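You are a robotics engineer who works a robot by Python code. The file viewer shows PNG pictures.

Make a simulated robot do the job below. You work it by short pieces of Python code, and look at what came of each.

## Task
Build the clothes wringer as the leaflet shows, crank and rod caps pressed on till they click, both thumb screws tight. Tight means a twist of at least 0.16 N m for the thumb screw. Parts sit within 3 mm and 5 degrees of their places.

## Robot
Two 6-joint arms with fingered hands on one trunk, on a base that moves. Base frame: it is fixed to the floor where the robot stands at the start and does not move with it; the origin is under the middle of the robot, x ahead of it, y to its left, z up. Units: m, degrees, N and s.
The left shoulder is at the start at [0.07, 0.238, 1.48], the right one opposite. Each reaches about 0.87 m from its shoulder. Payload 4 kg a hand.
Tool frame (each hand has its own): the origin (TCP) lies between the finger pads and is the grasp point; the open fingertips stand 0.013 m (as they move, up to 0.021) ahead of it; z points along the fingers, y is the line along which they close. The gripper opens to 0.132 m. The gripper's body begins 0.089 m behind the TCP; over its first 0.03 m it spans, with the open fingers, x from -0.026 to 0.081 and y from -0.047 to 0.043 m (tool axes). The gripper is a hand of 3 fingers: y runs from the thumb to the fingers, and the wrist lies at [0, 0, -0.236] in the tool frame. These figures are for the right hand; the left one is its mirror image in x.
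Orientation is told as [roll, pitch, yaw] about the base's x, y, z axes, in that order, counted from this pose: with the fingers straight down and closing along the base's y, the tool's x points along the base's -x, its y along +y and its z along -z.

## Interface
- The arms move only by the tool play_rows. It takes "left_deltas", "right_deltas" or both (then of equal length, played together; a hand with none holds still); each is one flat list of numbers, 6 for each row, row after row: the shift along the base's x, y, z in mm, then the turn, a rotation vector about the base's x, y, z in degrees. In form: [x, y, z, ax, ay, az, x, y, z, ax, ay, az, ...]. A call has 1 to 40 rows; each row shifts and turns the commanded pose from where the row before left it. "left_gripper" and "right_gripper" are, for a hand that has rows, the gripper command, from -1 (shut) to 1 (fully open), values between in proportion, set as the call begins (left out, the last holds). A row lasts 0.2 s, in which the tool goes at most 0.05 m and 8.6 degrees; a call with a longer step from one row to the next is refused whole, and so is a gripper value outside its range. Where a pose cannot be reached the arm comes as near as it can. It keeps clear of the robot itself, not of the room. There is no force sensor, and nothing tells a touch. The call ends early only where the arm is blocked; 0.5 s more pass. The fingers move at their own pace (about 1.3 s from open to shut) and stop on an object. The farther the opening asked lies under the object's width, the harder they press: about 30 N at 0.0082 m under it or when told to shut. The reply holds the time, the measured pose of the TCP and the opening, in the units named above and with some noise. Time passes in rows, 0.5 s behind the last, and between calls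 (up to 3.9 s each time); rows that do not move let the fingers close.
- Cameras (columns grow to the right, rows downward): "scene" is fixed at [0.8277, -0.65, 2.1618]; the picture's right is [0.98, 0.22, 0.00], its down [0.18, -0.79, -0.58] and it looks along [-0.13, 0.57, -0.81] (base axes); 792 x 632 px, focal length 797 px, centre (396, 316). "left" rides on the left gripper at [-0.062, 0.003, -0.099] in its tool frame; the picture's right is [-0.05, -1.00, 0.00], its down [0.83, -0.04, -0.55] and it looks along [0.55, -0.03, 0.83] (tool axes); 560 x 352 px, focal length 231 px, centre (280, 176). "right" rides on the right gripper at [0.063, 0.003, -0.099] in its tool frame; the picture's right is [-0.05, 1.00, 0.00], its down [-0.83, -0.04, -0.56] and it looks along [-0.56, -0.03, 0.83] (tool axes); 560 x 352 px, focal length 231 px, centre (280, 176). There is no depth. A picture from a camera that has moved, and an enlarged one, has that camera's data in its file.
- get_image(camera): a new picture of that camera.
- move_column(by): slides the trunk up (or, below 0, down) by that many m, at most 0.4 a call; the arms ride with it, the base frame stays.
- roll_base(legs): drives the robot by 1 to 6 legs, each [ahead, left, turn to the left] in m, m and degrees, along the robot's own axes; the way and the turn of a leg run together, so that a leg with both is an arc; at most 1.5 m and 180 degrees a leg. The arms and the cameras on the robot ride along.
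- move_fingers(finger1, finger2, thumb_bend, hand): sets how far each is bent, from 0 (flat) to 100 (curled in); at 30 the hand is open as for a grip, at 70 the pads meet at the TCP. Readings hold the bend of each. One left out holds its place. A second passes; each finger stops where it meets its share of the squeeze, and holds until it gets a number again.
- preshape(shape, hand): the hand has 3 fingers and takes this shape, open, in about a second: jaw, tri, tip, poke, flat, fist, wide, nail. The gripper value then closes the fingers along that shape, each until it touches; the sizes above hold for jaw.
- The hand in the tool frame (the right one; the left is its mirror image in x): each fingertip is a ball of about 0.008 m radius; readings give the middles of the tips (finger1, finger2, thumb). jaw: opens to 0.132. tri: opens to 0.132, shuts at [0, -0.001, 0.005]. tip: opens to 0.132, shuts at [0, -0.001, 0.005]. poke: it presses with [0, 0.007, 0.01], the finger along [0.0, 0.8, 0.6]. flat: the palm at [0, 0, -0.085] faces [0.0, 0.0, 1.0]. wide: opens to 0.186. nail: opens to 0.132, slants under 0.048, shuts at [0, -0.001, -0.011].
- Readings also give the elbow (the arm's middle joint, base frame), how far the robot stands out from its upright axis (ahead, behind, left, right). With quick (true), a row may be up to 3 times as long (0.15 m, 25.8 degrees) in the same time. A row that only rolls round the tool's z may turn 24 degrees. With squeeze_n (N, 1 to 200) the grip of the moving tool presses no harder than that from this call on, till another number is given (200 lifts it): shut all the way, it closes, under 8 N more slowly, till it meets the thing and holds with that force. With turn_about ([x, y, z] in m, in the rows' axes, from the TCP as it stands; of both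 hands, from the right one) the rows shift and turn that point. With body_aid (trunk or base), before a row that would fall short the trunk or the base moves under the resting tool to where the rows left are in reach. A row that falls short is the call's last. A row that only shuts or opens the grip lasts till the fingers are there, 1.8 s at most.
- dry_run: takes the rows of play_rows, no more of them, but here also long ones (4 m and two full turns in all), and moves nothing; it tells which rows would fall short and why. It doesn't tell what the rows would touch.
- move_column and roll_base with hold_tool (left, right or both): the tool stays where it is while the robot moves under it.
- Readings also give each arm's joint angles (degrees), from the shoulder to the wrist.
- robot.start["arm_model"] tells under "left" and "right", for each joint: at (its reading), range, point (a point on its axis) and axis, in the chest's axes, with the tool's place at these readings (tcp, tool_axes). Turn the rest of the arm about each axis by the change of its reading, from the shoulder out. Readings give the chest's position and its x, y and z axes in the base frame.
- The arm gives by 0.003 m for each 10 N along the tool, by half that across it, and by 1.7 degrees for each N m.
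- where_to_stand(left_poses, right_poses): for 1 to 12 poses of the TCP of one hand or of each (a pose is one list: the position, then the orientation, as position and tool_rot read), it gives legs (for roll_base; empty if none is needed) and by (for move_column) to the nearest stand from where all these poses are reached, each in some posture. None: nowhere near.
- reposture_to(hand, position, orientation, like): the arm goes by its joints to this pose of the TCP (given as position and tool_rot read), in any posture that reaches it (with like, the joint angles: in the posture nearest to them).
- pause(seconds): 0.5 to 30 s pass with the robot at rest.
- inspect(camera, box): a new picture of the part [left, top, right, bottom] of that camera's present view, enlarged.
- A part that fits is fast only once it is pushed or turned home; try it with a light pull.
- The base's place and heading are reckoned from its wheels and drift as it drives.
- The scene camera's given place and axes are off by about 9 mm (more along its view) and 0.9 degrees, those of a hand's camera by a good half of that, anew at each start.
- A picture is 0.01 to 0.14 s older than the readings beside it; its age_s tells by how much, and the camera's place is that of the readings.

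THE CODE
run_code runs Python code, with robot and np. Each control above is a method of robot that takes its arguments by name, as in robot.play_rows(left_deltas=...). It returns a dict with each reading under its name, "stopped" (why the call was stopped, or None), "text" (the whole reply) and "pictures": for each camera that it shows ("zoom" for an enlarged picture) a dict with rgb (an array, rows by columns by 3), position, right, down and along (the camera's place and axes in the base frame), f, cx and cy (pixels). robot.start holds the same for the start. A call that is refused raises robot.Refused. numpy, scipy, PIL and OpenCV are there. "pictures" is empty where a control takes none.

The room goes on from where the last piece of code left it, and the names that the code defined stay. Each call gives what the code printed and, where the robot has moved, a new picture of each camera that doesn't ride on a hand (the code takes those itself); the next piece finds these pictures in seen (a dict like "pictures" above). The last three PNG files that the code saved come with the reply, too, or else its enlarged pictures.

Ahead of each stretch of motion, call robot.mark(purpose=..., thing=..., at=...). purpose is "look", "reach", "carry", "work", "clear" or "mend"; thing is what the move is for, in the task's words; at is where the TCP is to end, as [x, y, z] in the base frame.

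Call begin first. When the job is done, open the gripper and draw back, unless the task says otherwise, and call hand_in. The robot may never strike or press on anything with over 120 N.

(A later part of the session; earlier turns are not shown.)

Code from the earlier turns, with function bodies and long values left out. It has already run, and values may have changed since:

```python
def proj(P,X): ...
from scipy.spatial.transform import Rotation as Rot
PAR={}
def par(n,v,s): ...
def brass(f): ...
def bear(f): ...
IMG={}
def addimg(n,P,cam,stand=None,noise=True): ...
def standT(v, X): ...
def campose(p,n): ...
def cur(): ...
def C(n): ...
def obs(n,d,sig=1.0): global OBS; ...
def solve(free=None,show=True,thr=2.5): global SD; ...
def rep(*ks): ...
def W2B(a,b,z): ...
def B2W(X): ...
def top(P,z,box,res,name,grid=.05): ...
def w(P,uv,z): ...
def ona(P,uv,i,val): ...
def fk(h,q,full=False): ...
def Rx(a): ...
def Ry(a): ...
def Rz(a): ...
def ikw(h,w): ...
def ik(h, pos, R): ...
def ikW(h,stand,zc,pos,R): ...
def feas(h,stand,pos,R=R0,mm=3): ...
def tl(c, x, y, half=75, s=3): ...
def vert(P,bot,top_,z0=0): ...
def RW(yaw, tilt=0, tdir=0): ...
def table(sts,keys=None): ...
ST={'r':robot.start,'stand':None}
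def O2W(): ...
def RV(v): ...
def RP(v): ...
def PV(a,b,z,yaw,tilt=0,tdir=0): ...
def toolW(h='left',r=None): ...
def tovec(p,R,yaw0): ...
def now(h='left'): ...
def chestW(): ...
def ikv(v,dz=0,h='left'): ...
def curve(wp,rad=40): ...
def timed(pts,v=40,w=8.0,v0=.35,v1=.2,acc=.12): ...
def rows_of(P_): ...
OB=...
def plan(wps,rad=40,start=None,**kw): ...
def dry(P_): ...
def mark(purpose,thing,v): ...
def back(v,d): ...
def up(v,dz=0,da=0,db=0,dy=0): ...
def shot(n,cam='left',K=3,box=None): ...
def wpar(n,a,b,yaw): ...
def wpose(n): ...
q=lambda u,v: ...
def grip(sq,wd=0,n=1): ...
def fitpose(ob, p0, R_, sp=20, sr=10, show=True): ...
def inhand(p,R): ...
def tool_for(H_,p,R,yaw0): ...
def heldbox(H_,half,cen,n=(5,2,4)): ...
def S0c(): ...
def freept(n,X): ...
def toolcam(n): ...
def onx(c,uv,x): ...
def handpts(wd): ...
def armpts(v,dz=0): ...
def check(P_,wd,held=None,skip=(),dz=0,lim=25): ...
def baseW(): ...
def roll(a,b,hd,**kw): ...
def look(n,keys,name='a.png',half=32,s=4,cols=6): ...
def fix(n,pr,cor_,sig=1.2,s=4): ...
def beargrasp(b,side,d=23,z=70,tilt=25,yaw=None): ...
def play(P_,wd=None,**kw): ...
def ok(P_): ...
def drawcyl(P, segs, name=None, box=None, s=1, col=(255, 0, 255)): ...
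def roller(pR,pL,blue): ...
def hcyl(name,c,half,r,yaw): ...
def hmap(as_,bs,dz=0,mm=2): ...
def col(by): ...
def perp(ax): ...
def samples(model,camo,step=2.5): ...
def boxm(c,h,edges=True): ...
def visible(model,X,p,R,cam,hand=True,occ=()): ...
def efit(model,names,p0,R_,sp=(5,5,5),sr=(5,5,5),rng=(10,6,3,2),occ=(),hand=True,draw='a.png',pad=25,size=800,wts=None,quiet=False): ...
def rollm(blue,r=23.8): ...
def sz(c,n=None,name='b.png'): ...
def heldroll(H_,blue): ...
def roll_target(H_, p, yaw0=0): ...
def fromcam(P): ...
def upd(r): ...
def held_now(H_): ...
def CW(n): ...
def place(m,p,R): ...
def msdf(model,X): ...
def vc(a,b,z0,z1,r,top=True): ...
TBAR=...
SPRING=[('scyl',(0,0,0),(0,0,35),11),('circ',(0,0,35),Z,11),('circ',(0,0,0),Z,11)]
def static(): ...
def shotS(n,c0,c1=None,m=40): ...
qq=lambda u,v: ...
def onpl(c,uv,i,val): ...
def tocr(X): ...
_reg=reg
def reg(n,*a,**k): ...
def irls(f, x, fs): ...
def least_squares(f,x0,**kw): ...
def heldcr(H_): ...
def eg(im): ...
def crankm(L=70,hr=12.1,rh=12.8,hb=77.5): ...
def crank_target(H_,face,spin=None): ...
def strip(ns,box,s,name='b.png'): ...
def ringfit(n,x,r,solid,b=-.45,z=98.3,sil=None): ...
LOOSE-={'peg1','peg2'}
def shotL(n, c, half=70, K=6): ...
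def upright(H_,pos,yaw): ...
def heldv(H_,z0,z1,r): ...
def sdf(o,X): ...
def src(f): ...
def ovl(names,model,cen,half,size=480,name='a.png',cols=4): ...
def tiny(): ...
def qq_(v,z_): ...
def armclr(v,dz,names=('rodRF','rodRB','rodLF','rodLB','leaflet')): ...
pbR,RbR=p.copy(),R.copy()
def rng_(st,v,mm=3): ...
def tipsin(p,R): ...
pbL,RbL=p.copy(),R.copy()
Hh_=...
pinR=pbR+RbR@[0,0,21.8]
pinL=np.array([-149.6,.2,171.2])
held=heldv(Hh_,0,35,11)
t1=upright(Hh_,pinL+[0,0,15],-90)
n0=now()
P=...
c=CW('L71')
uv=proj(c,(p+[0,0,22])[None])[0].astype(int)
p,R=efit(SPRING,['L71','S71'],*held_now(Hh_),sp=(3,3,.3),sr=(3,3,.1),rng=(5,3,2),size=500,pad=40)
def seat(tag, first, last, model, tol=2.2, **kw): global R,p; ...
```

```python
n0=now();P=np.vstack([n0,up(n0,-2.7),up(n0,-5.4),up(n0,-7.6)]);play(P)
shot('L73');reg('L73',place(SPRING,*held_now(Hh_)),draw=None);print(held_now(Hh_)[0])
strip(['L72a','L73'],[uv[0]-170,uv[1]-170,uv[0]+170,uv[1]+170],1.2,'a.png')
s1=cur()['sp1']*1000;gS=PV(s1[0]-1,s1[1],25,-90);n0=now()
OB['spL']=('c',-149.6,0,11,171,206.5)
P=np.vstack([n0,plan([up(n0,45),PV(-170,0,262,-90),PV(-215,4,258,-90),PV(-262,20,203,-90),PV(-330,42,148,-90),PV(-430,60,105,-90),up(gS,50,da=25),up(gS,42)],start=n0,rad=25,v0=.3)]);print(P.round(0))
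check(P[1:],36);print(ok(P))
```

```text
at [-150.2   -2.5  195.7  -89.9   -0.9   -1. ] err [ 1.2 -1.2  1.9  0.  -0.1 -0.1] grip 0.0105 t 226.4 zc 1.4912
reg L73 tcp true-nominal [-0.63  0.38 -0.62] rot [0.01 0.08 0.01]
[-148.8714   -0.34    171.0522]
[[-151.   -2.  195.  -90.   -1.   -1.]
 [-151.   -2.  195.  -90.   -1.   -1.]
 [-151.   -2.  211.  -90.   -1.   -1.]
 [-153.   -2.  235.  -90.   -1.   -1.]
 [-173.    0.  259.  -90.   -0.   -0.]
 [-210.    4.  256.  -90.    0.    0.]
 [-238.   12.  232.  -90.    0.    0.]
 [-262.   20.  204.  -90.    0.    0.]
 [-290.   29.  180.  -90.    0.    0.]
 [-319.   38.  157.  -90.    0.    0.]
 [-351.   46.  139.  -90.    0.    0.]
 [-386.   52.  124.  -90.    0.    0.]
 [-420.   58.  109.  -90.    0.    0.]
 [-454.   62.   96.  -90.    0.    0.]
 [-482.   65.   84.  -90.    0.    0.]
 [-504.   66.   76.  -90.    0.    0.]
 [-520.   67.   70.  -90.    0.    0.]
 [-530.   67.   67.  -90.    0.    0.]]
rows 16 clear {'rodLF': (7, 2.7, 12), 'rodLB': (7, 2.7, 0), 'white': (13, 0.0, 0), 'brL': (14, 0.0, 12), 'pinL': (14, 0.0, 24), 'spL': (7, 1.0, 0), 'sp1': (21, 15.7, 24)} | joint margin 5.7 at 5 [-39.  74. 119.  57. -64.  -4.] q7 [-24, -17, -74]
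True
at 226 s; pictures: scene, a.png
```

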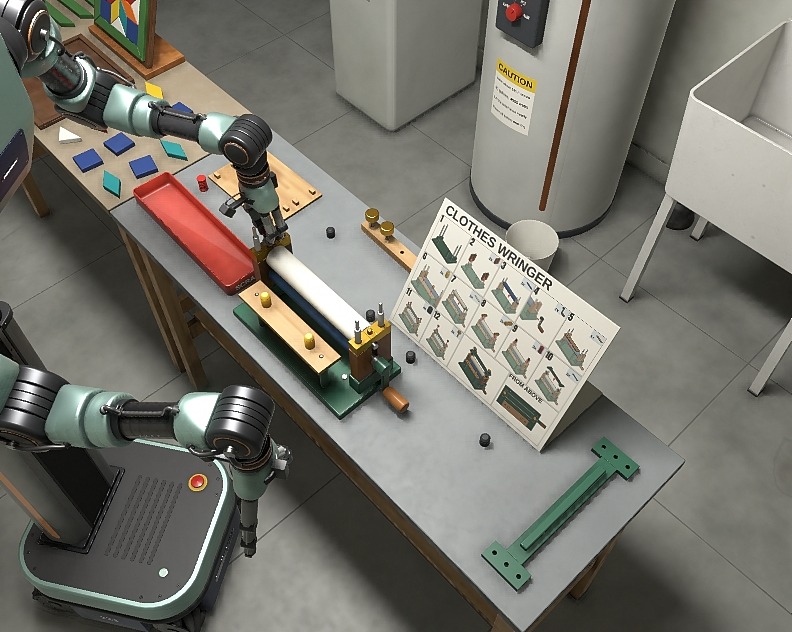

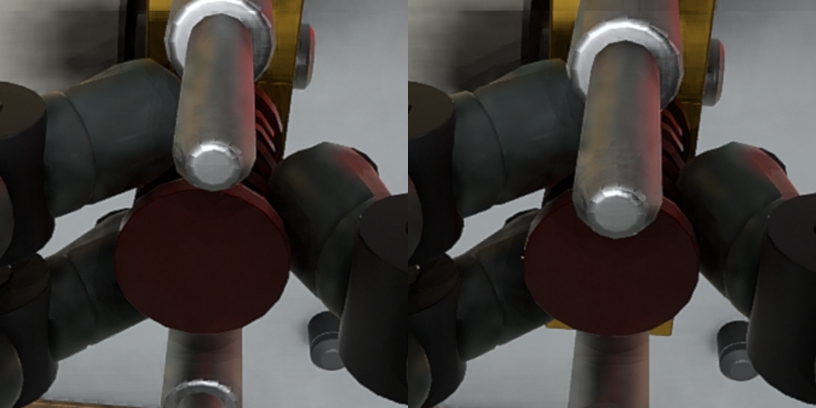

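```python
P[2,2]-=6;P[3,2]-=2;P[4,2]+=2;P[5,2]+=1
mark('clear','spring',P[4]);
# one flowing move: the draw-back runs on into the reach
play(P[:5],wd=38);mark('reach','second spring',gS);play(P[4:])
shot('L74');shotS('S74',(-531,66,20),m=25)
reg('L74',[],draw=None)
p,R=efit(SPRING,['L74','S74'],[s1[0],s1[1],0],np.eye(3),sp=(3,3,.3),sr=(.2,.2,.1),rng=(8,5,3,2),size=400);print(p,now())
shotS('S75',(-150,0,190),m=25)
q_,Q_=efit(SPRING,['S75'],pinL,np.eye(3),sp=(3,3,.2),sr=(2,2,.1),rng=(8,5,3,2),size=400,draw='b.png',pad=60);print(q_,Q_[:,2])
```

```text
at [-173.3    0.3  259.5  -90.4   -0.2   -0.3] err [-0.3  0.1 -1.2 -0.4 -0.1 -0.2] grip 0.0378 t 228.5 zc 1.4899
at [-531.2   67.    64.9  -90.4   -0.1   -0.4] err [-0.9  0.3 -2.1 -0.4 -0.1 -0.4] grip 0.0378 t 231.6 zc 1.4899
reg L74 tcp true-nominal [-0.07 -0.43  0.2 ] rot [-0.  0.  0.]
fit [-529.35   66.71   -0.16] rot [-0.15 -0.03 -0.  ] sd [0.13 0.14 0.24 0.24 0.25 0.33] med px [(48, 0.28), (27, 0.29)]
[-529.353    66.7076   -0.156 ] [-531.3027   66.5634   65.131   -90.3843   -0.1466   -0.3529]
fit [-150.46   -0.05  171.22] rot [-0.41 -0.96  0.  ] sd [0.59 0.36 0.66 0.43 0.52 0.33] med px [(50, 0.23)]
[-150.4571   -0.0494  171.2205] [-0.0168  0.0071  0.9998]
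at 232 s; pictures: scene, a.png, b.png
```

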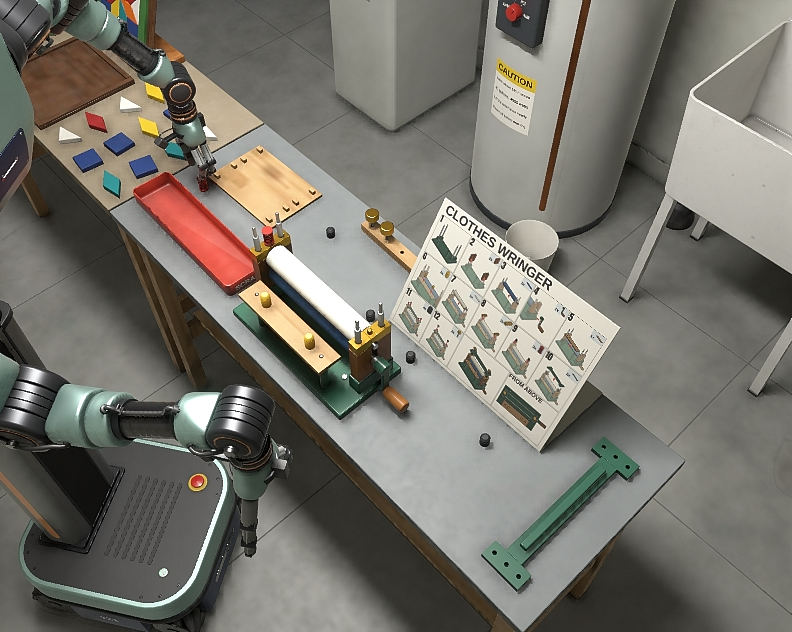

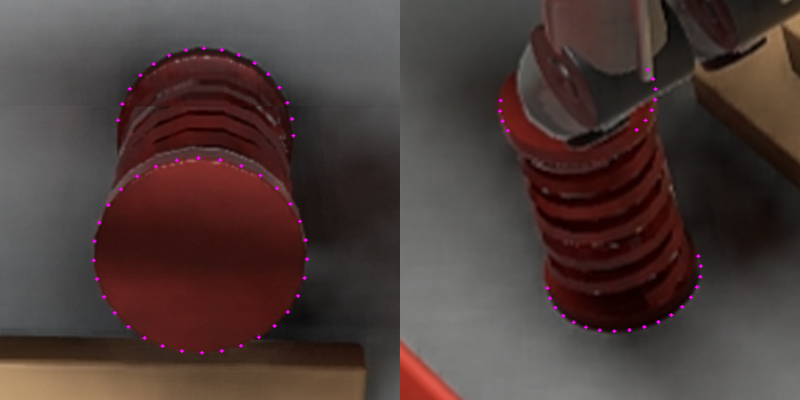

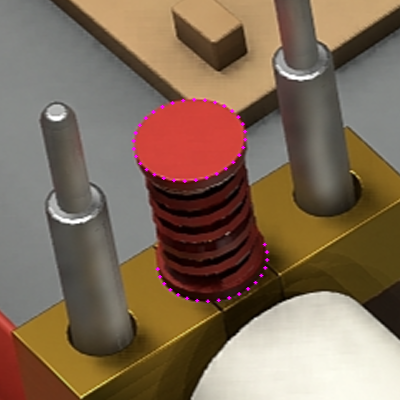

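```python
ps1=p.copy();gS=PV(p[0]-1.3,p[1]+.4,25,-90)
P=plan([gS],v=13,v0=.5,v1=.3)
if ok(P):
    play(P)
    shot('L76');reg('L76',[],draw=None)
    p,R=efit(SPRING,['L76'],ps1,np.eye(3),sp=(3,3,.3),sr=(.2,.2,.1),rng=(8,5,3,2),draw=None);print(inhand(p,R)[0])
    if abs(inhand(p,R)[0][0])<2.5:
        grip(10);LOOSE.discard('sp1');OB.pop('sp1',None)
        shot('L77');shotS('S77',(-531,65,20),m=25);reg('L77',place(SPRING,p,R),draw=None)
        p,R=efit(SPRING,['L77','S77'],p,R,sp=(3,3,1),sr=(3,3,.1),rng=(8,5,3,2),size=400,pad=60);Hh_=inhand(p,R);print(Hh_[0],R[:,2],tipsin(p,R))
        pinR=np.array([149.1,-.3,171.3]);held=heldv(Hh_,0,35,11)
        t1=upright(Hh_,pinR+[0,0,15],-90);print(t1);n0=now()
        P=plan([up(n0,55),PV(-420,60,110,-90),PV(-330,45,148,-90),PV(-262,22,205,-90),PV(-212,5,268,-90),PV(-120,5,268,-90),PV(-20,25,255,-90),PV(95,5,266,-90),up(t1,60,da=-5),up(t1,35),t1],rad=25,v0=.2,v1=.2);print(P.round(0));check(P,14,held);print(ok(P))
    else: tiny()
```

```text
at [-530.    66.9   24.1  -89.9    0.1    0.4] err [ 0.6 -0.2 -0.9  0.1  0.1  0.4] grip 0.0378 t 233.2 zc 1.4899
reg L76 tcp true-nominal [-0.68 -0.08  0.27] rot [0. 0. 0.]
fit [-529.31   66.71   -0.31] rot [-0.42 -0.1  -0.  ] sd [0.12 0.18 0.31 0.24 0.23 0.33] med px [(48, 0.24)]
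[ 0.0438  1.4352 24.6958]
grip 0.0112 [66.0, 67.0, 67.0] [[-0.013, 0.0151, 0.005], [0.0117, 0.0126, 0.0049], [-0.0004, -0.0144, 0.0037]] t 234.7 [-530.2   67.1   24.3  -90.     0.1    0.4]
reg L77 tcp true-nominal [0. 0. 0.] rot [-0. -0. -0.]
fit [-528.14   66.96    1.09] rot [2.4  0.15 0.  ] sd [0.21 0.19 0.25 0.32 0.4  0.33] med px [(36, 0.76), (16, 0.38)]
[ 0.0145  2.1016 23.2397] [ 0.0008 -0.0346  0.9994] [[ 13.  -12.2  18.8]
 [ 10.5  12.4  17.8]
 [-16.5   0.4  19.6]]
[147.019    0.6529 209.522  -90.       0.0506   2.3856]
[[-530.   67.   24.  -90.    0.    0.]
 [-530.   67.   37.  -90.    0.    0.]
 [-530.   67.   58.  -90.    0.    0.]
 [-515.   66.   83.  -90.    0.    0.]
 [-479.   64.   94.  -90.    0.    0.]
 [-442.   61.  104.  -90.    0.    0.]
 [-405.   57.  116.  -90.    0.    0.]
 [-370.   52.  131.  -90.    0.    0.]
 [-335.   45.  147.  -90.    0.    0.]
 [-305.   36.  169.  -90.    0.    0.]
 [-276.   27.  194.  -90.    0.    0.]
 [-250.   18.  221.  -90.    0.    0.]
 [-226.   10.  250.  -90.    0.    0.]
 [-193.    5.  268.  -90.    0.    0.]
 [-154.    5.  268.  -90.    0.    0.]
 [-115.    7.  267.  -90.    0.    0.]
 [ -78.   13.  262.  -90.    0.    0.]
 [ -40.   21.  258.  -90.    0.    0.]
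 [  -1.   22.  257.  -90.    0.    0.]
 [  37.   15.  260.  -90.    0.    0.]
 [  75.    9.  264.  -90.    0.    0.]
 [ 112.    3.  267.  -90.    0.    1.]
 [ 142.    1.  262.  -90.    0.    2.]
 [ 147.    1.  239.  -90.    0.    2.]
 [ 147.    1.  221.  -90.    0.    2.]
 [ 147.    1.  210.  -90.    0.    2.]]
rows 25 clear {'table': (-3, 0.0, 49), 'tray': (11, 0.3, 13), 'rodLF': (19, 14.0, 49), 'rodLB': (12, 14.0, 49), 'rodRB': (4, 22.7, 0), 'rodRF': (5, 22.7, 12), 'pinR': (1, 25.0, 49), 'brR': (10, 25.0, 49), 'white': (17, 25.0, 49)} | joint margin 0.7 at 12 [-38.  79. 122.  60. -63.   0.] q7 [-83, -7, -33]
True
at 235 s; pictures: scene, a.png
```

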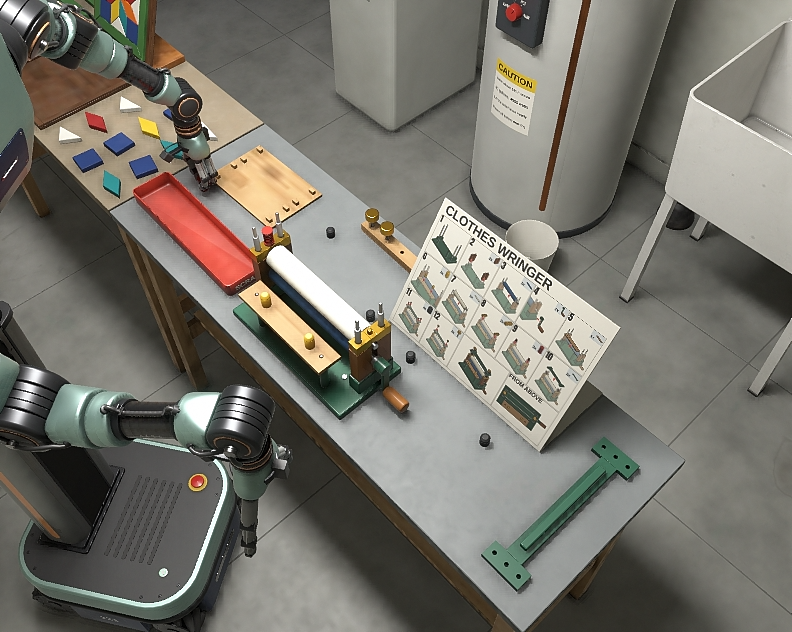

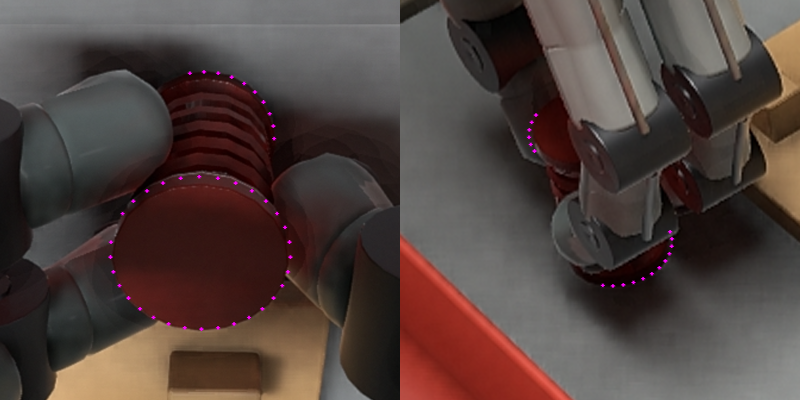

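```python
SPR2=SPRING+[('scyl',(0,0,32.4),(0,0,35),11),('circ',(0,0,32.4),(0,0,1),11)]
p,R=efit(SPR2,['L77','S77'],[-528.4,66.8,0],np.eye(3),sp=(3,3,.2),sr=(1,1,.1),rng=(4,2,2),size=400,pad=30,draw='b.png');Hh_=inhand(p,R);print(Hh_[0],R[:,2])
held=heldv(Hh_,0,35,11);t1=upright(Hh_,pinR+[0,0,15],-90);print(t1);n0=now()
P=plan([up(n0,55),PV(-420,60,110,-90),PV(-330,45,148,-90),PV(-258,20,203,-90),PV(-205,3,266,-90),PV(-120,3,266,-90),PV(-20,25,255,-90),PV(95,5,266,-90),up(t1,60,da=-3),up(t1,35),t1],rad=25,v0=.2,v1=.2);check(P,14,held)
mark('carry','second spring',up(t1,-15))
if ok(P):
    play(P)
    shot('L78');shotS('S78',(150,-40,170),(150,40,240),m=25)
    reg('L78',place(SPRING,*held_now(Hh_)),draw=None);print(held_now(Hh_)[0])
    p,R=efit(SPR2,['L78','S78'],*held_now(Hh_),sp=(3,3,1),sr=(1,1,.1),rng=(6,3,2),size=600,pad=100,occ=('rodRF','rodRB'));print(p,R[:,2],inhand(p,R)[0]-Hh_[0])
```

```text
fit [-528.25   67.12    0.23] rot [ 0.35  0.14 -0.  ] sd [0.2  0.19 0.23 0.26 0.37 0.33] med px [(51, 0.52), (18, 0.89)]
[ 0.1812  1.9993 24.0966] [ 0.0025 -0.0061  1.    ]
[147.0824  -0.1654 210.3954 -90.      -0.0435   0.7508]
rows 25 clear {'table': (-4, 0.0, 49), 'tray': (11, 0.3, 13), 'rodLB': (11, 14.0, 49), 'rodLF': (17, 14.0, 49), 'rodRB': (5, 23.0, 0), 'rodRF': (5, 23.3, 12), 'pinR': (1, 25.0, 49), 'brR': (10, 25.0, 49), 'white': (17, 25.0, 49)} | joint margin 4.2 at 17 [  10.   16.  102.   16. -111.  -32.] q7 [-83, -8, -32]
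at [146.7  -0.4 211.3 -90.   -0.1   0.4] err [-0.4 -0.2  0.9  0.  -0.  -0.4] grip 0.0107 t 240.9 zc 1.4907
reg L78 tcp true-nominal [-0.06  0.36 -0.26] rot [ 0.04 -0.02  0.01]
[148.6918   0.0414 186.9819]
fit [147.57   4.17 186.42] rot [6.09 3.27 0.  ] sd [0.42 0.65 0.3  0.9  0.7  0.33] med px [(31, 0.51), (18, 0.61)]
[147.5694   4.1656 186.4197] [ 0.0565 -0.113   0.992 ] [ 4.1283 -1.1203  0.5355]
at 241 s; pictures: scene, b.png, a.png
```

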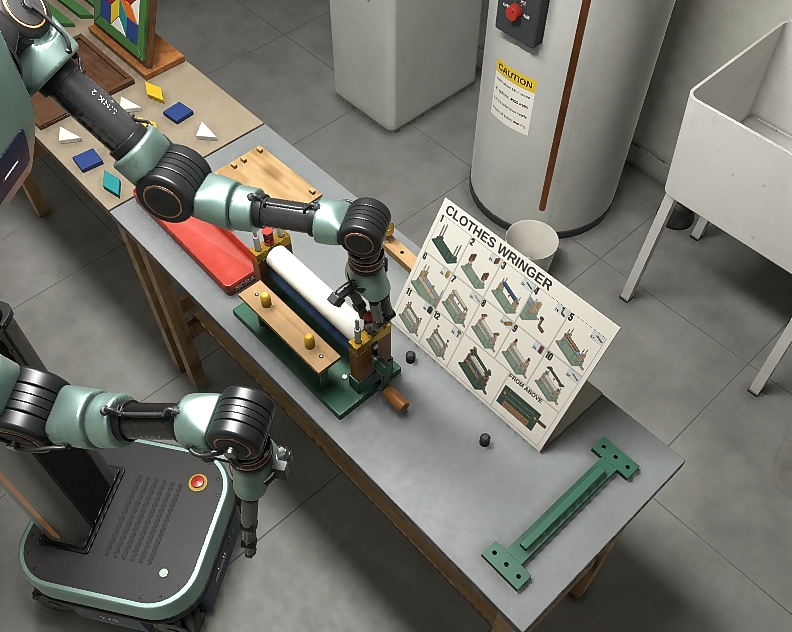

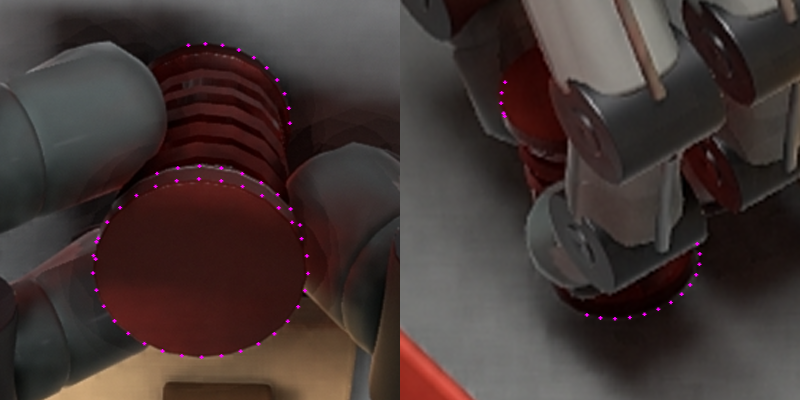

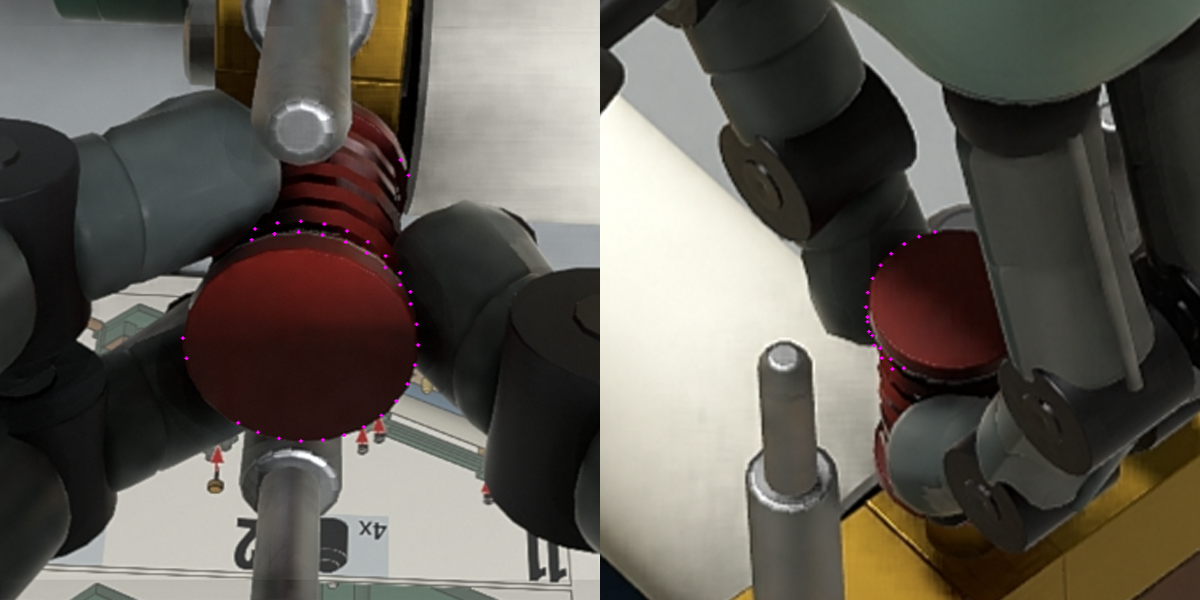

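```python
strip(['L77','L78'],[uv[0]-170,uv[1]-170,uv[0]+170,uv[1]+170],2,'b.png')
ovl(['L78','S78'],place(SPR2,*held_now(Hh_)),(149,0,205),30,size=600)
```

```text
at 241 s; pictures: b.png, a.png
```

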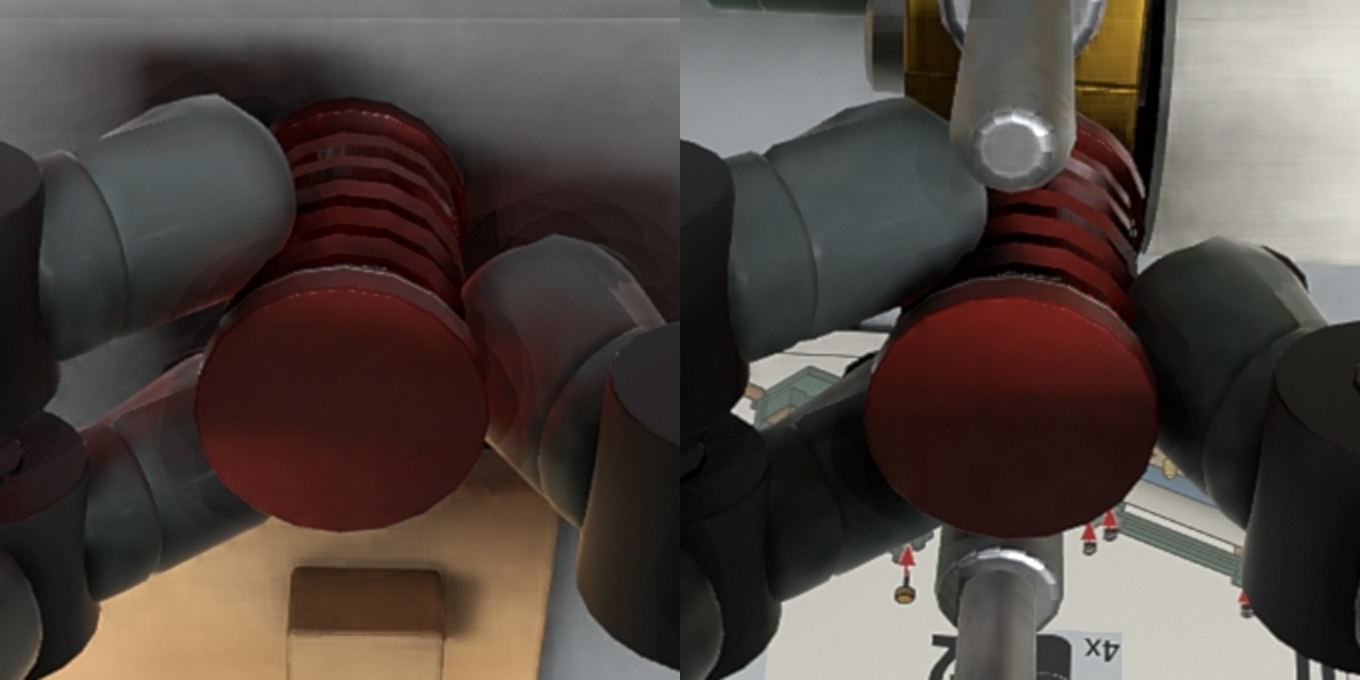

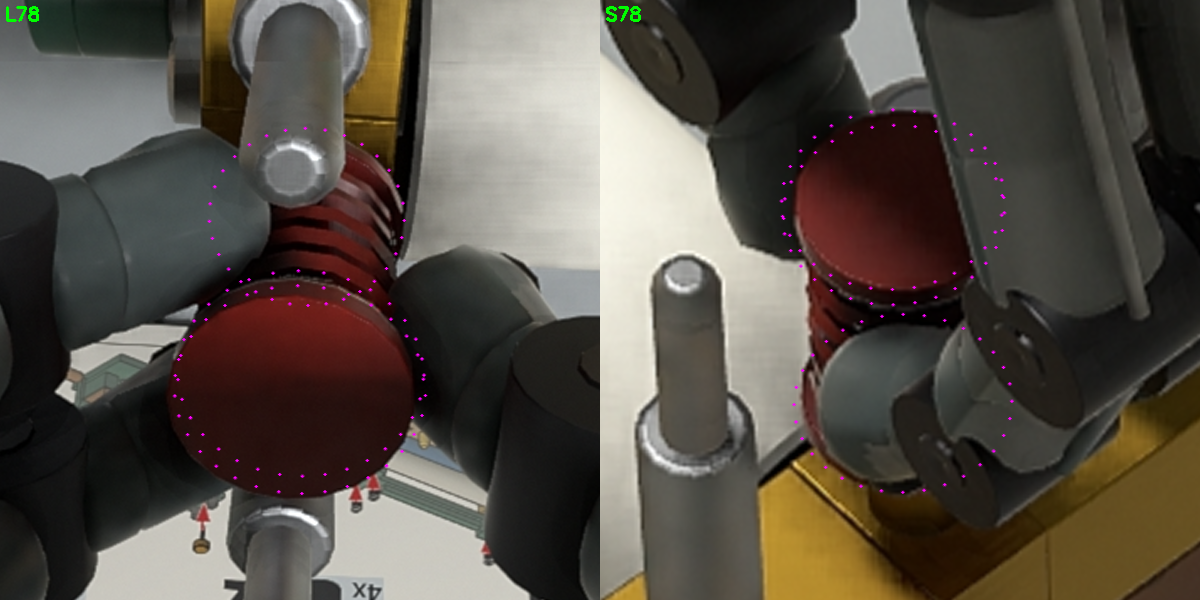

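```python
e=seat('L79',(0,-.3,-9.7),None,SPR2)
strip(['L78','L79a'],[uv[0]-170,uv[1]-170,uv[0]+170,uv[1]+170],1.2,'a.png')
if abs(e[2])<2 and held_now(Hh_)[0][2]<179.3:
    d_=held_now(Hh_)[0][2]-170;n0=now();P=np.vstack([n0,up(n0,-d_*.36),up(n0,-d_*.71),up(n0,-d_)]);play(P)
    shot('L80');reg('L80',place(SPRING,*held_now(Hh_)),draw=None);print(held_now(Hh_)[0])
    strip(['L78','L79a','L80'],[uv[0]-170,uv[1]-170,uv[0]+170,uv[1]+170],1.2,'a.png')
```

```text
at [147.3  -0.4 200.6 -90.   -0.    0.4] err [ 0.7 -0.1 -0.8 -0.   0.   0.1] grip 0.0107 t 242.0 zc 1.4907
reg L79a tcp true-nominal [-0.6   0.45  0.61] rot [ 0.06 -0.03  0.  ]
fit [149.37  -0.63 179.28] rot [1.07 0.34 0.  ] sd [0.27 0.53 0.46 0.55 0.46 0.33] med px [(33, 0.35)]
err [ 0.1  0.3 -0.1 -0.   0.  -0. ] inhand [-0.7  0.6 -2.1] [148.7609   0.0706 177.1326]
at [146.3  -1.  196.6 -90.   -0.    0.4] err [-0.4 -1.   2.5 -0.   0.   0. ] grip 0.0108 t 243.1 zc 1.4905
reg L80 tcp true-nominal [ 0.17  1.02 -0.86] rot [ 0.07 -0.08  0.03]
[148.5349   0.0704 171.6794]
at 243 s; pictures: scene, a.png
```

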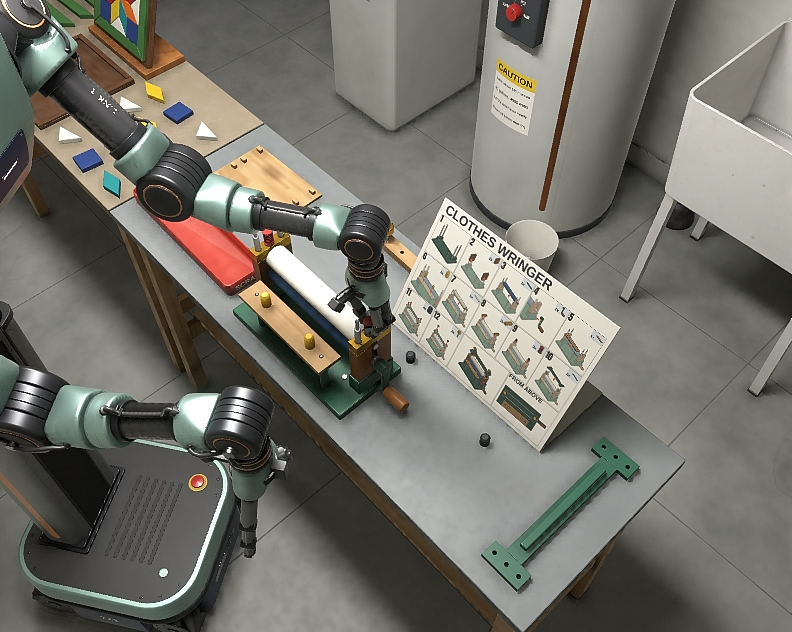

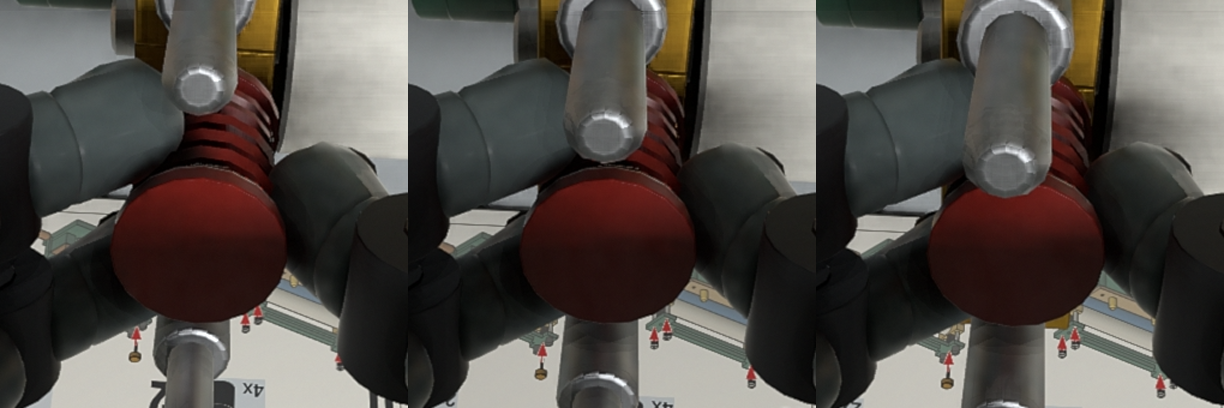

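```python
OB['spR']=('c',149.2,0,11,171,206.5)
PS={'tb90':PV(586,72,13,90),'tb-90':PV(586,72,13,-90),'tbhi':PV(586,72,60,-90)}
print(' '*20,' '.join('%9s'%k for k in PS))
for a0 in (.15,.2,.25,.3,.35):
    for hd in (30,35,40):
        print('%6.2f %6.3f %4d  '%(a0,-.495,hd),' '.join(rng_((a0,-.495,hd),v) for v in PS.values()))
PS={'bar262':PV(0,0,262,0),'bar223':PV(0,0,223,0),'cap4':PV(395,68,16,-20),'cap3':PV(164,94,16,-20),'RF270':PV(150,-28,268,-20),'RB270':PV(150,28,268,-20),'cap2':PV(30,104,16,-20),'bar+10':PV(0,0,262,0,10,0)}
print(' '*20,' '.join('%9s'%k for k in PS))
for a0 in (-.1,-.06,-.02,.02,.06):
    for hd in (30,35,40,45):
        print('%6.2f %6.3f %4d  '%(a0,-.495,hd),' '.join(rng_((a0,-.495,hd),v) for v in PS.values()))
print(ST['r']['text'][-900:]);tiny()
```

```text
tb90     tb-90      tbhi
  0.15 -0.495   30   1.15-1.22 1.15-1.22 1.15-1.27
  0.15 -0.495   35   1.15-1.15 1.15-1.15 1.15-1.19
  0.15 -0.495   40       .         .         .    
  0.20 -0.495   30   1.15-1.32 1.15-1.32 1.19-1.37
  0.20 -0.495   35   1.15-1.28 1.15-1.28 1.16-1.33
  0.20 -0.495   40   1.15-1.22 1.15-1.22 1.15-1.27
  0.25 -0.495   30   1.18-1.39 1.18-1.39 1.23-1.43
  0.25 -0.495   35   1.16-1.35 1.16-1.35 1.21-1.40
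  0.25 -0.495   40   1.15-1.32 1.15-1.32 1.19-1.37
  0.30 -0.495   30   1.20-1.43 1.20-1.43 1.25-1.48
  0.30 -0.495   35   1.19-1.41 1.19-1.41 1.24-1.46
  0.30 -0.495   40   1.18-1.38 1.18-1.38 1.23-1.43
  0.35 -0.495   30   1.21-1.47 1.21-1.47 1.25-1.49
  0.35 -0.495   35   1.21-1.45 1.21-1.45 1.26-1.49
  0.35 -0.495   40   1.21-1.43 1.21-1.43 1.25-1.48
                        bar262    bar223      cap4      cap3     RF270     RB270      cap2    bar+10
 -0.10 -0.495   30   1.41-1.49 1.37-1.49     .     1.20-1.44     .     1.48-1.49 1.15-1.49     .    
 -0.10 -0.495   35   1.42-1.49 1.38-1.49     .     1.19-1.41     .     1.48-1.49 1.17-1.49     .    
 -0.10 -0.495   40   1.49-1.49 1.45-1.49     .     1.18-1.39 1.49-1.49 1.48-1.49 1.21-1.48     .    
 -0.10 -0.495   45       .     1.46-1.49     .     1.16-1.36     .     1.46-1.49 1.22-1.46     .    
 -0.06 -0.495   30   1.48-1.49 1.44-1.49 1.15-1.18 1.19-1.47     .     1.48-1.49 1.18-1.49 1.40-1.49
 -0.06 -0.495   35   1.40-1.49 1.36-1.49     .     1.21-1.45     .     1.49-1.49 1.15-1.49     .    
 -0.06 -0.495   40   1.44-1.49 1.40-1.49     .     1.20-1.42     .     1.49-1.49 1.19-1.49     .    
 -0.06 -0.495   45   1.49-1.49 1.45-1.49     .     1.19-1.40     .     1.48-1.49 1.21-1.48     .    
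 -0.02 -0.495   30       .     1.49-1.49 1.15-1.28 1.17-1.49 1.49-1.49 1.45-1.49 1.24-1.49 1.48-1.49
 -0.02 -0.495   35   1.48-1.49 1.44-1.49 1.15-1.23 1.21-1.47     .     1.49-1.49 1.15-1.49 1.39-1.49
 -0.02 -0.495   40   1.38-1.49 1.35-1.49     .     1.21-1.45     .         .     1.15-1.49     .    
 -0.02 -0.495   45   1.45-1.49 1.41-1.49     .     1.21-1.43     .     1.49-1.49 1.20-1.49     .    
  0.02 -0.495   30       .         .     1.16-1.34 1.15-1.49 1.39-1.49 1.27-1.49 1.29-1.49     .    
  0.02 -0.495   35       .     1.49-1.49 1.15-1.31 1.19-1.49 1.49-1.49 1.46-1.49 1.23-1.49 1.47-1.49
  0.02 -0.495   40   1.47-1.49 1.43-1.49 1.15-1.26 1.22-1.48     .     1.49-1.49 1.15-1.49 1.38-1.49
  0.02 -0.495   45   1.37-1.49 1.33-1.49 1.15-1.19 1.22-1.46     .         .     1.15-1.49     .    
  0.06 -0.495   30       .         .     1.18-1.39 1.15-1.49 1.42-1.49 1.44-1.49 1.32-1.49     .    
  0.06 -0.495   35       .         .     1.17-1.36 1.15-1.49 1.43-1.49 1.31-1.49 1.28-1.49     .    
  0.06 -0.495   40       .     1.49-1.49 1.15-1.33 1.20-1.49     .     1.47-1.49 1.21-1.49 1.47-1.49
  0.06 -0.495   45   1.47-1.49 1.43-1.49 1.15-1.28 1.22-1.48     .         .     1.15-1.49 1.37-1.49
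: jaw
left_bend: [67.0, 67.0, 67.0]
left_fingertips: [[-0.0119, 0.014, 0.005], [0.0117, 0.0126, 0.0049], [0.0004, -0.0131, 0.0043]]
left_joint angles: [34.9, -4.8, 0.0, 55.3, -3.5, -90.2, -32.5]
left_elbow: [0.2896, 0.1976, 1.2474]
right_position: [0.5452, -0.2074, 1.0407]
right_tool_rot: [0.1, 0.1, 0.6]
right_grip_width: 0.132
right_shape: jaw
right_bend: [30.0, 30.0, 30.0]
right_fingertips: [[0.0125, 0.074, 0.0047], [-0.0121, 0.0743, 0.0054], [0.0004, -0.0751, 0.0047]]
right_joint angles: [22.6, -6.3, 0.0, 85.9, -6.2, -108.4, -89.6]
right_elbow: [0.2353, -0.2147, 1.2061]
left joints allow a turn about the tool's z of: [140.0, -200.0]
trunk travel left (down, up): [-0.936, 0.004]
robot x, y, heading: [0.0158, -0.0146, 0.5]
stands out: [0.652, 0.244, 0.297, 0.298]
chest position: [0.0163, -0.016, 1.4905]
chest axes: [[1.0, 0.0092, -0.0025], [-0.0092, 1.0, 0.0001], [0.0025, -0.0001, 1.0]]
at 243 s; pictures: a.png
```

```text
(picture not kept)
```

```python
def mg(st,v,z_=1.49):
    q,m=ikW('left',st,z_,v[:3]/1000,RP(v));return -99 if q is None else (m if not(q[1]<-8 and q[0]<22) else -50)
print('stand                bar258 bar222  RF RB (lean0) RF RB (lean8)  cap4(0)  cap4(8)   cap3(8)   cap2')
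for b0 in (-.495,-.525):
  for a0 in (-.03,0,.03,.06):
    for hd in (35,38,41,44):
        st=(a0,b0,hd);m=[mg(st,v) for v in (PV(0,0,258,0),PV(0,0,222,0),PV(150,-28,268,0),PV(150,28,268,0),PV(150,-28,268,0,8,225),PV(150,28,268,0,8,225))]
        if m[0]>3: print('%5.2f %6.3f %3d  '%st,' '.join('%5.0f'%x for x in m),rng_(st,PV(395,68,16,-20)),rng_(st,PV(395,68,16,-20,8,225)),rng_(st,PV(164,94,16,-20,8,225)),rng_(st,PV(30,104,16,-20)))
tiny()
```

```text
stand                bar258 bar222  RF RB (lean0) RF RB (lean8)  cap4(0)  cap4(8)   cap3(8)   cap2
-0.03 -0.495  35      20    26    -0     3     7    11 1.15-1.20 1.15-1.28 1.16-1.49 1.15-1.49
-0.03 -0.495  38      21    22    -1     2     7     9     .     1.15-1.25 1.17-1.49 1.15-1.49
-0.03 -0.495  41      13    17    -0     2     7     9     .     1.15-1.22 1.17-1.47 1.16-1.49
-0.03 -0.495  44       8    13     1     3     8     9     .     1.15-1.17 1.17-1.46 1.20-1.49
 0.00 -0.495  38      17    26    -1     3     7    10 1.15-1.24 1.15-1.31 1.16-1.49 1.15-1.49
 0.00 -0.495  41      22    23    -1     2     7     9 1.15-1.20 1.15-1.28 1.17-1.49 1.15-1.49
 0.00 -0.495  44      14    18    -1     2     7     8     .     1.15-1.25 1.18-1.48 1.17-1.49
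 0.03 -0.495  41      15    26    -1     2     7    10 1.15-1.27 1.15-1.33 1.16-1.49 1.15-1.49
 0.03 -0.495  44      22    24    -1     1     7     9 1.15-1.23 1.15-1.31 1.18-1.49 1.15-1.49
 0.06 -0.495  44      12    26    -1     2     8    11 1.15-1.29 1.15-1.35 1.17-1.49 1.15-1.49
-0.03 -0.525  35      18    28     2     5     9    13     .     1.15-1.24 1.15-1.47 1.15-1.49
-0.03 -0.525  38      22    24     1     4     8    11     .     1.15-1.21 1.15-1.46 1.15-1.49
-0.03 -0.525  41      15    18     1     4     8    11     .     1.15-1.15 1.16-1.45 1.16-1.48
-0.03 -0.525  44      10    14     1     4     8    11     .         .     1.16-1.44 1.19-1.47
 0.00 -0.525  38      17    28     1     5     9    12 1.15-1.18 1.15-1.27 1.15-1.48 1.15-1.49
 0.00 -0.525  41      23    24     0     4     8    11     .     1.15-1.24 1.16-1.47 1.15-1.49
 0.00 -0.525  44      15    19     0     3     7    10     .     1.15-1.20 1.16-1.46 1.16-1.48
 0.03 -0.525  41      15    27     1     4     9    12 1.15-1.22 1.15-1.30 1.15-1.48 1.15-1.49
 0.03 -0.525  44      24    25    -0     3     8    11 1.15-1.17 1.15-1.27 1.16-1.47 1.15-1.49
 0.06 -0.525  44      14    26     1     4     9    12 1.15-1.25 1.15-1.32 1.15-1.49 1.15-1.49
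at 243 s; pictures: a.png
```

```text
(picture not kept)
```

```python
STT=(.31,-.495,32.);s0=baseW();dh=STT[2]-s0[2]
def preroll(tf,st):
    s0=baseW();dh=st[2]-s0[2];pre=tf.copy();pre[:2]=s0[:2]*1000+(Rz(-dh)@np.r_[tf[:2]-np.array(st[:2])*1000,0])[:2];pre[3]-=dh;pre[4:]=(Rz(-dh)@np.r_[tf[4:],0])[:2];return pre
v=wpose('tb');print(v,TBAR)
n0=now();top=up(n0,70)
P=np.vstack([n0,plan([top],start=n0,v=22,v0=.25,v1=.4)]);print(P[:,2].round(0));check(P[1:],38)
# where the hand rides to
rel=Rz(dh)@np.r_[top[:2]-s0[:2]*1000,0];print(rel[:2]+np.array(STT[:2])*1000)
if ok(P):
    mark('clear','second spring',top);play(P,wd=38)
    shotS('S81',(150,0,190),m=25)
    mark('reach','top bar',PV(v[0],v[1],13,-90));roll(*STT)
    shotS('S82',(150,0,190),m=25)
    q_,Q_=efit(SPRING,['S82'],pinR,np.eye(3),sp=(3,3,.2),sr=(2,2,.1),rng=(8,5,3,2),size=400,draw='b.png',pad=60);print(q_,Q_[:,2])
    shot('L82');ovl(['L82'],static(),(586,72,0),260,size=900)
```

```text
[585.9557  71.3371  89.7465] [('box', array([150.,   0.,   6.]), array([17.9, 41.9,  6. ])), ('line', array([132.1,  41.9,  12. ]), array([167.9,  41.9,  12. ])), ('line', array([132.1,  41.9,   0. ]), array([167.9,  41.9,   0. ])), ('line', array([132.1, -41.9,  12. ]), array([167.9, -41.9,  12. ])), ('line', array([132.1, -41.9,   0. ]), array([167.9, -41.9,   0. ])), ('line', array([167.9, -41.9,  12. ]), array([167.9,  41.9,  12. ])), ('line', array([132.1, -41.9,  12. ]), array([132.1,  41.9,  12. ])), ('line', array([167.9, -41.9,   0. ]), array([167.9,  41.9,   0. ])), ('line', array([132.1, -41.9,   0. ]), array([132.1,  41.9,   0. ])), ('line', array([167.9,  41.9,   0. ]), array([167.9,  41.9,  12. ])), ('line', array([167.9, -41.9,   0. ]), array([167.9, -41.9,  12. ])), ('line', array([132.1,  41.9,   0. ]), array([132.1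,  41.9,  12. ])), ('line', array([132.1, -41.9,   0. ]), array([132.1, -41.9,  12. ])), ('box', array([-150.,    0.,    6.]), array([17.9, 41.9,  6. ])), ('line', array([-167.9,   41.9,   12. ]), array([-132.1,   41.9,   12. ])), ('line', array([-167.9,   41.9,    0. ]), array([-132.1,   41.9,    0. ])), ('line', array([-167.9,  -41.9,   12. ]), array([-132.1,  -41.9,   12. ])), ('line', array([-167.9,  -41.9,    0. ]), array([-132.1,  -41.9,    0. ])), ('line', array([-132.1,  -41.9,   12. ]), array([-132.1,   41.9,   12. ])), ('line', array([-167.9,  -41.9,   12. ]), array([-167.9,   41.9,   12. ])), ('line', array([-132.1,  -41.9,    0. ]), array([-132.1,   41.9,    0. ])), ('line', array([-167.9,  -41.9,    0. ]), array([-167.9,   41.9,    0. ])), ('line', array([-132.1,   41.9,    0. ]), array([-132.1,   41.9,   12. ])), ('line', array([-132.1,  -41.9,    0. ]), array([-132.1,  -41.9,   12. ])), ('line', array([-167.9,   41.9,    0. ]), array([-167.9,   41.9,   12. ])), ('line', array([-167.9,  -41.9,    0. ]), array([-167.9,  -41.9,   12. ])), ('circ', (150, -28, 12), (0, 0, 1), 4.35), ('circ', (150, 0, 12), (0, 0, 1), 4.35), ('circ', (150, 28, 12), (0, 0, 1), 4.35), ('circ', (-150, -28, 12), (0, 0, 1), 4.35), ('circ', (-150, 0, 12), (0, 0, 1), 4.35), ('circ', (-150, 28, 12), (0, 0, 1), 4.35), ('box', array([0., 0., 6.]), array([132.,  18.,   6.])), ('box', array([ 0.,  0., 16.]), array([112.,   8.,   4.]))]
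[196. 196. 203. 214. 229. 244. 256. 266.]
rows 6 clear {'rodRF': (14, 4.0, 12), 'rodRB': (14, 4.0, 0), 'white': (12, 0.0, 24), 'brR': (14, 0.0, 0), 'pinR': (14, 0.0, 0), 'spR': (7, 0.0, 0)} | joint margin 13.0 at 6 [  35.   -5.   67.   -4. -102.  -33.] q7 [-32, -33, -33]
[709.277  -20.9785]
at [146.7   2.3 262.9 -89.9   0.1   0.3] err [ 0.2  2.3 -2.9  0.   0.2  0. ] grip 0.0384 t 245.8 zc 1.4896
base [-0.2255 -0.4957 35.2244] -> [ 0.309  -0.4954 31.6244] hand [713.7 -17.5 265.  -93.6   0.    0.4] t 249.6
fit [148.7    0.36 171.31] rot [-1.15 -0.77  0.  ] sd [0.67 0.57 0.66 0.85 0.91 0.33] med px [(32, 0.26)]
[148.7002   0.361  171.3076] [-0.0135  0.02    0.9997]
at 250 s; pictures: scene, b.png, a.png
```

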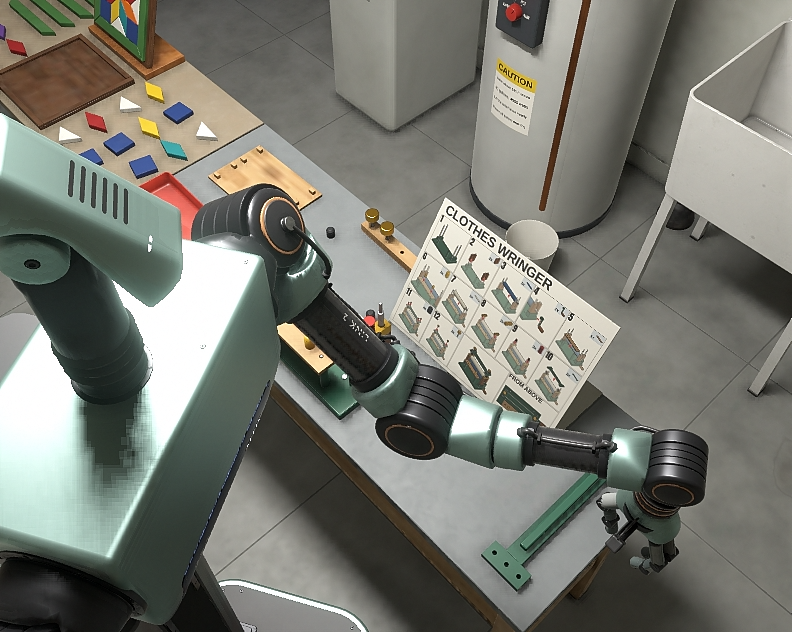

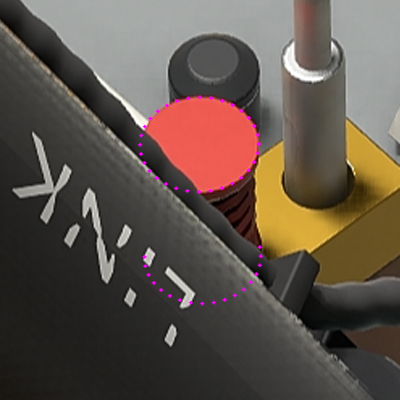

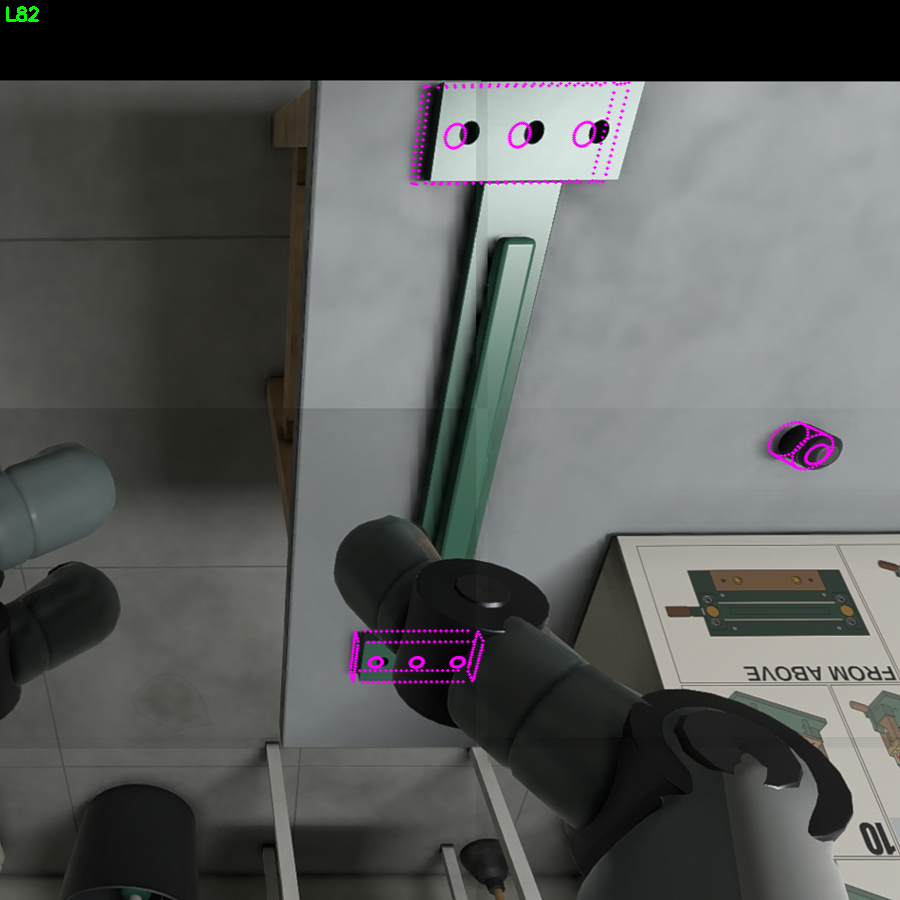

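```python
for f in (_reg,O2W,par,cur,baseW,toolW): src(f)
tiny()
```

```text
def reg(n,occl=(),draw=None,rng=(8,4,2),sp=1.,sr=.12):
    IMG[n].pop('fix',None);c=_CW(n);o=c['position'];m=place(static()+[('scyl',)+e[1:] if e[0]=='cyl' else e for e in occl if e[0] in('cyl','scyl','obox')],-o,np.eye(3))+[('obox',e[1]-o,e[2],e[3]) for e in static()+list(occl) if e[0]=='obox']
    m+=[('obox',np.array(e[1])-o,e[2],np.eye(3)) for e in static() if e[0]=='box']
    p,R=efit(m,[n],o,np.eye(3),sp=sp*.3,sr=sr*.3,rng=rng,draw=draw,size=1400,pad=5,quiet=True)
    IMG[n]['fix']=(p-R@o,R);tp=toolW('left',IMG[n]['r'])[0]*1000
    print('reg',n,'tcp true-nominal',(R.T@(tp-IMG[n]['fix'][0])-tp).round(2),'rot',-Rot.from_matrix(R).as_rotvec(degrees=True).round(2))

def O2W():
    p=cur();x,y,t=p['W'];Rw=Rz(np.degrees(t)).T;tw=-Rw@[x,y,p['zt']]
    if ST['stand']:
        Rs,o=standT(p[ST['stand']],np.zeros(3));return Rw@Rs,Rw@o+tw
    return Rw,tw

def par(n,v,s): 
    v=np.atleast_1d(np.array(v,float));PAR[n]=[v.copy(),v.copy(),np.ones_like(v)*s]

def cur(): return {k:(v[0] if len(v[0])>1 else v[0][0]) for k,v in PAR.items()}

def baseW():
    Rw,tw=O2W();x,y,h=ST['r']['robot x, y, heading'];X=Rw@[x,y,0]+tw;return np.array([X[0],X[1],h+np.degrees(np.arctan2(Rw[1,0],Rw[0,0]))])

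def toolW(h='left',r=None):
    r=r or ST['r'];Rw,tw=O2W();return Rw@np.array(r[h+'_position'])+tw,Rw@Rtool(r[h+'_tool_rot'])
at 250 s; pictures: a.png
```

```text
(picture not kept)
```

```python
def restand(n,occl=(),sp=12,sr=.5,rng=(30,20,10,5,3,2),draw=None,useyaw=True):
    # register picture n widely, then move the stand's frame so that the readings agree with it
    r_=IMG[n].pop('r0',IMG[n]['r']);IMG[n]['r']=r_;ST['r']=r_
    _reg(n,occl,draw=draw,rng=rng,sp=sp,sr=sr);p_,R_=IMG[n].pop('fix');tp,tR=toolW('left',r_)
    tt=R_.T@(tp*1000-p_);tRt=R_.T@tR;k=ST['stand'];x0=PAR[k][0].copy()
    def f(x):
        PAR[k][0]=x.copy();a,A=toolW('left',r_);d=Rot.from_matrix(A@tRt.T).as_rotvec()[2] if useyaw else x[2]-x0[2]
        return np.r_[(a*1000-tt)[:2],d*1000]
    x=least_squares(f,x0,x_scale=1e-3).x;PAR[k][0]=x.copy();PAR[k][1]=x.copy();print('stand',x0,'->',x,baseW(),now().round(1))
restand('L82');reg('L82',[],draw=None)
ovl(['L82'],static(),(586,72,0),260,size=700)
zc=ST['r']['chest position'][2]
gT=PV(v[0],v[1],13,v[2]-180)
for z_ in (1.40,1.42,1.44): print(z_,qq_(gT,z_))
```

```text
reg L82 tcp true-nominal [4.57 2.3  0.79] rot [-0.12 -0.25  0.39]
stand [ 0.0024 -0.0025  0.0004] -> [ 0.0046 -0.0073  0.0071] [ 0.3168 -0.4958 32.0122] [718.3 -15.2 265.  -93.2   0.    0.4]
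reg L82 tcp true-nominal [ 0.7  -0.45 -0.63] rot [-0.02 -0.03 -0.02]
1.4 ([24.0, 11.0, 54.0, 10.0, -78.0, -39.0], 25)
1.42 ([26.0, 10.0, 47.0, 10.0, -73.0, -39.0], 18)
1.44 ([29.0, 10.0, 38.0, 9.0, -68.0, -40.0], 10)
at 250 s; pictures: a.png
```

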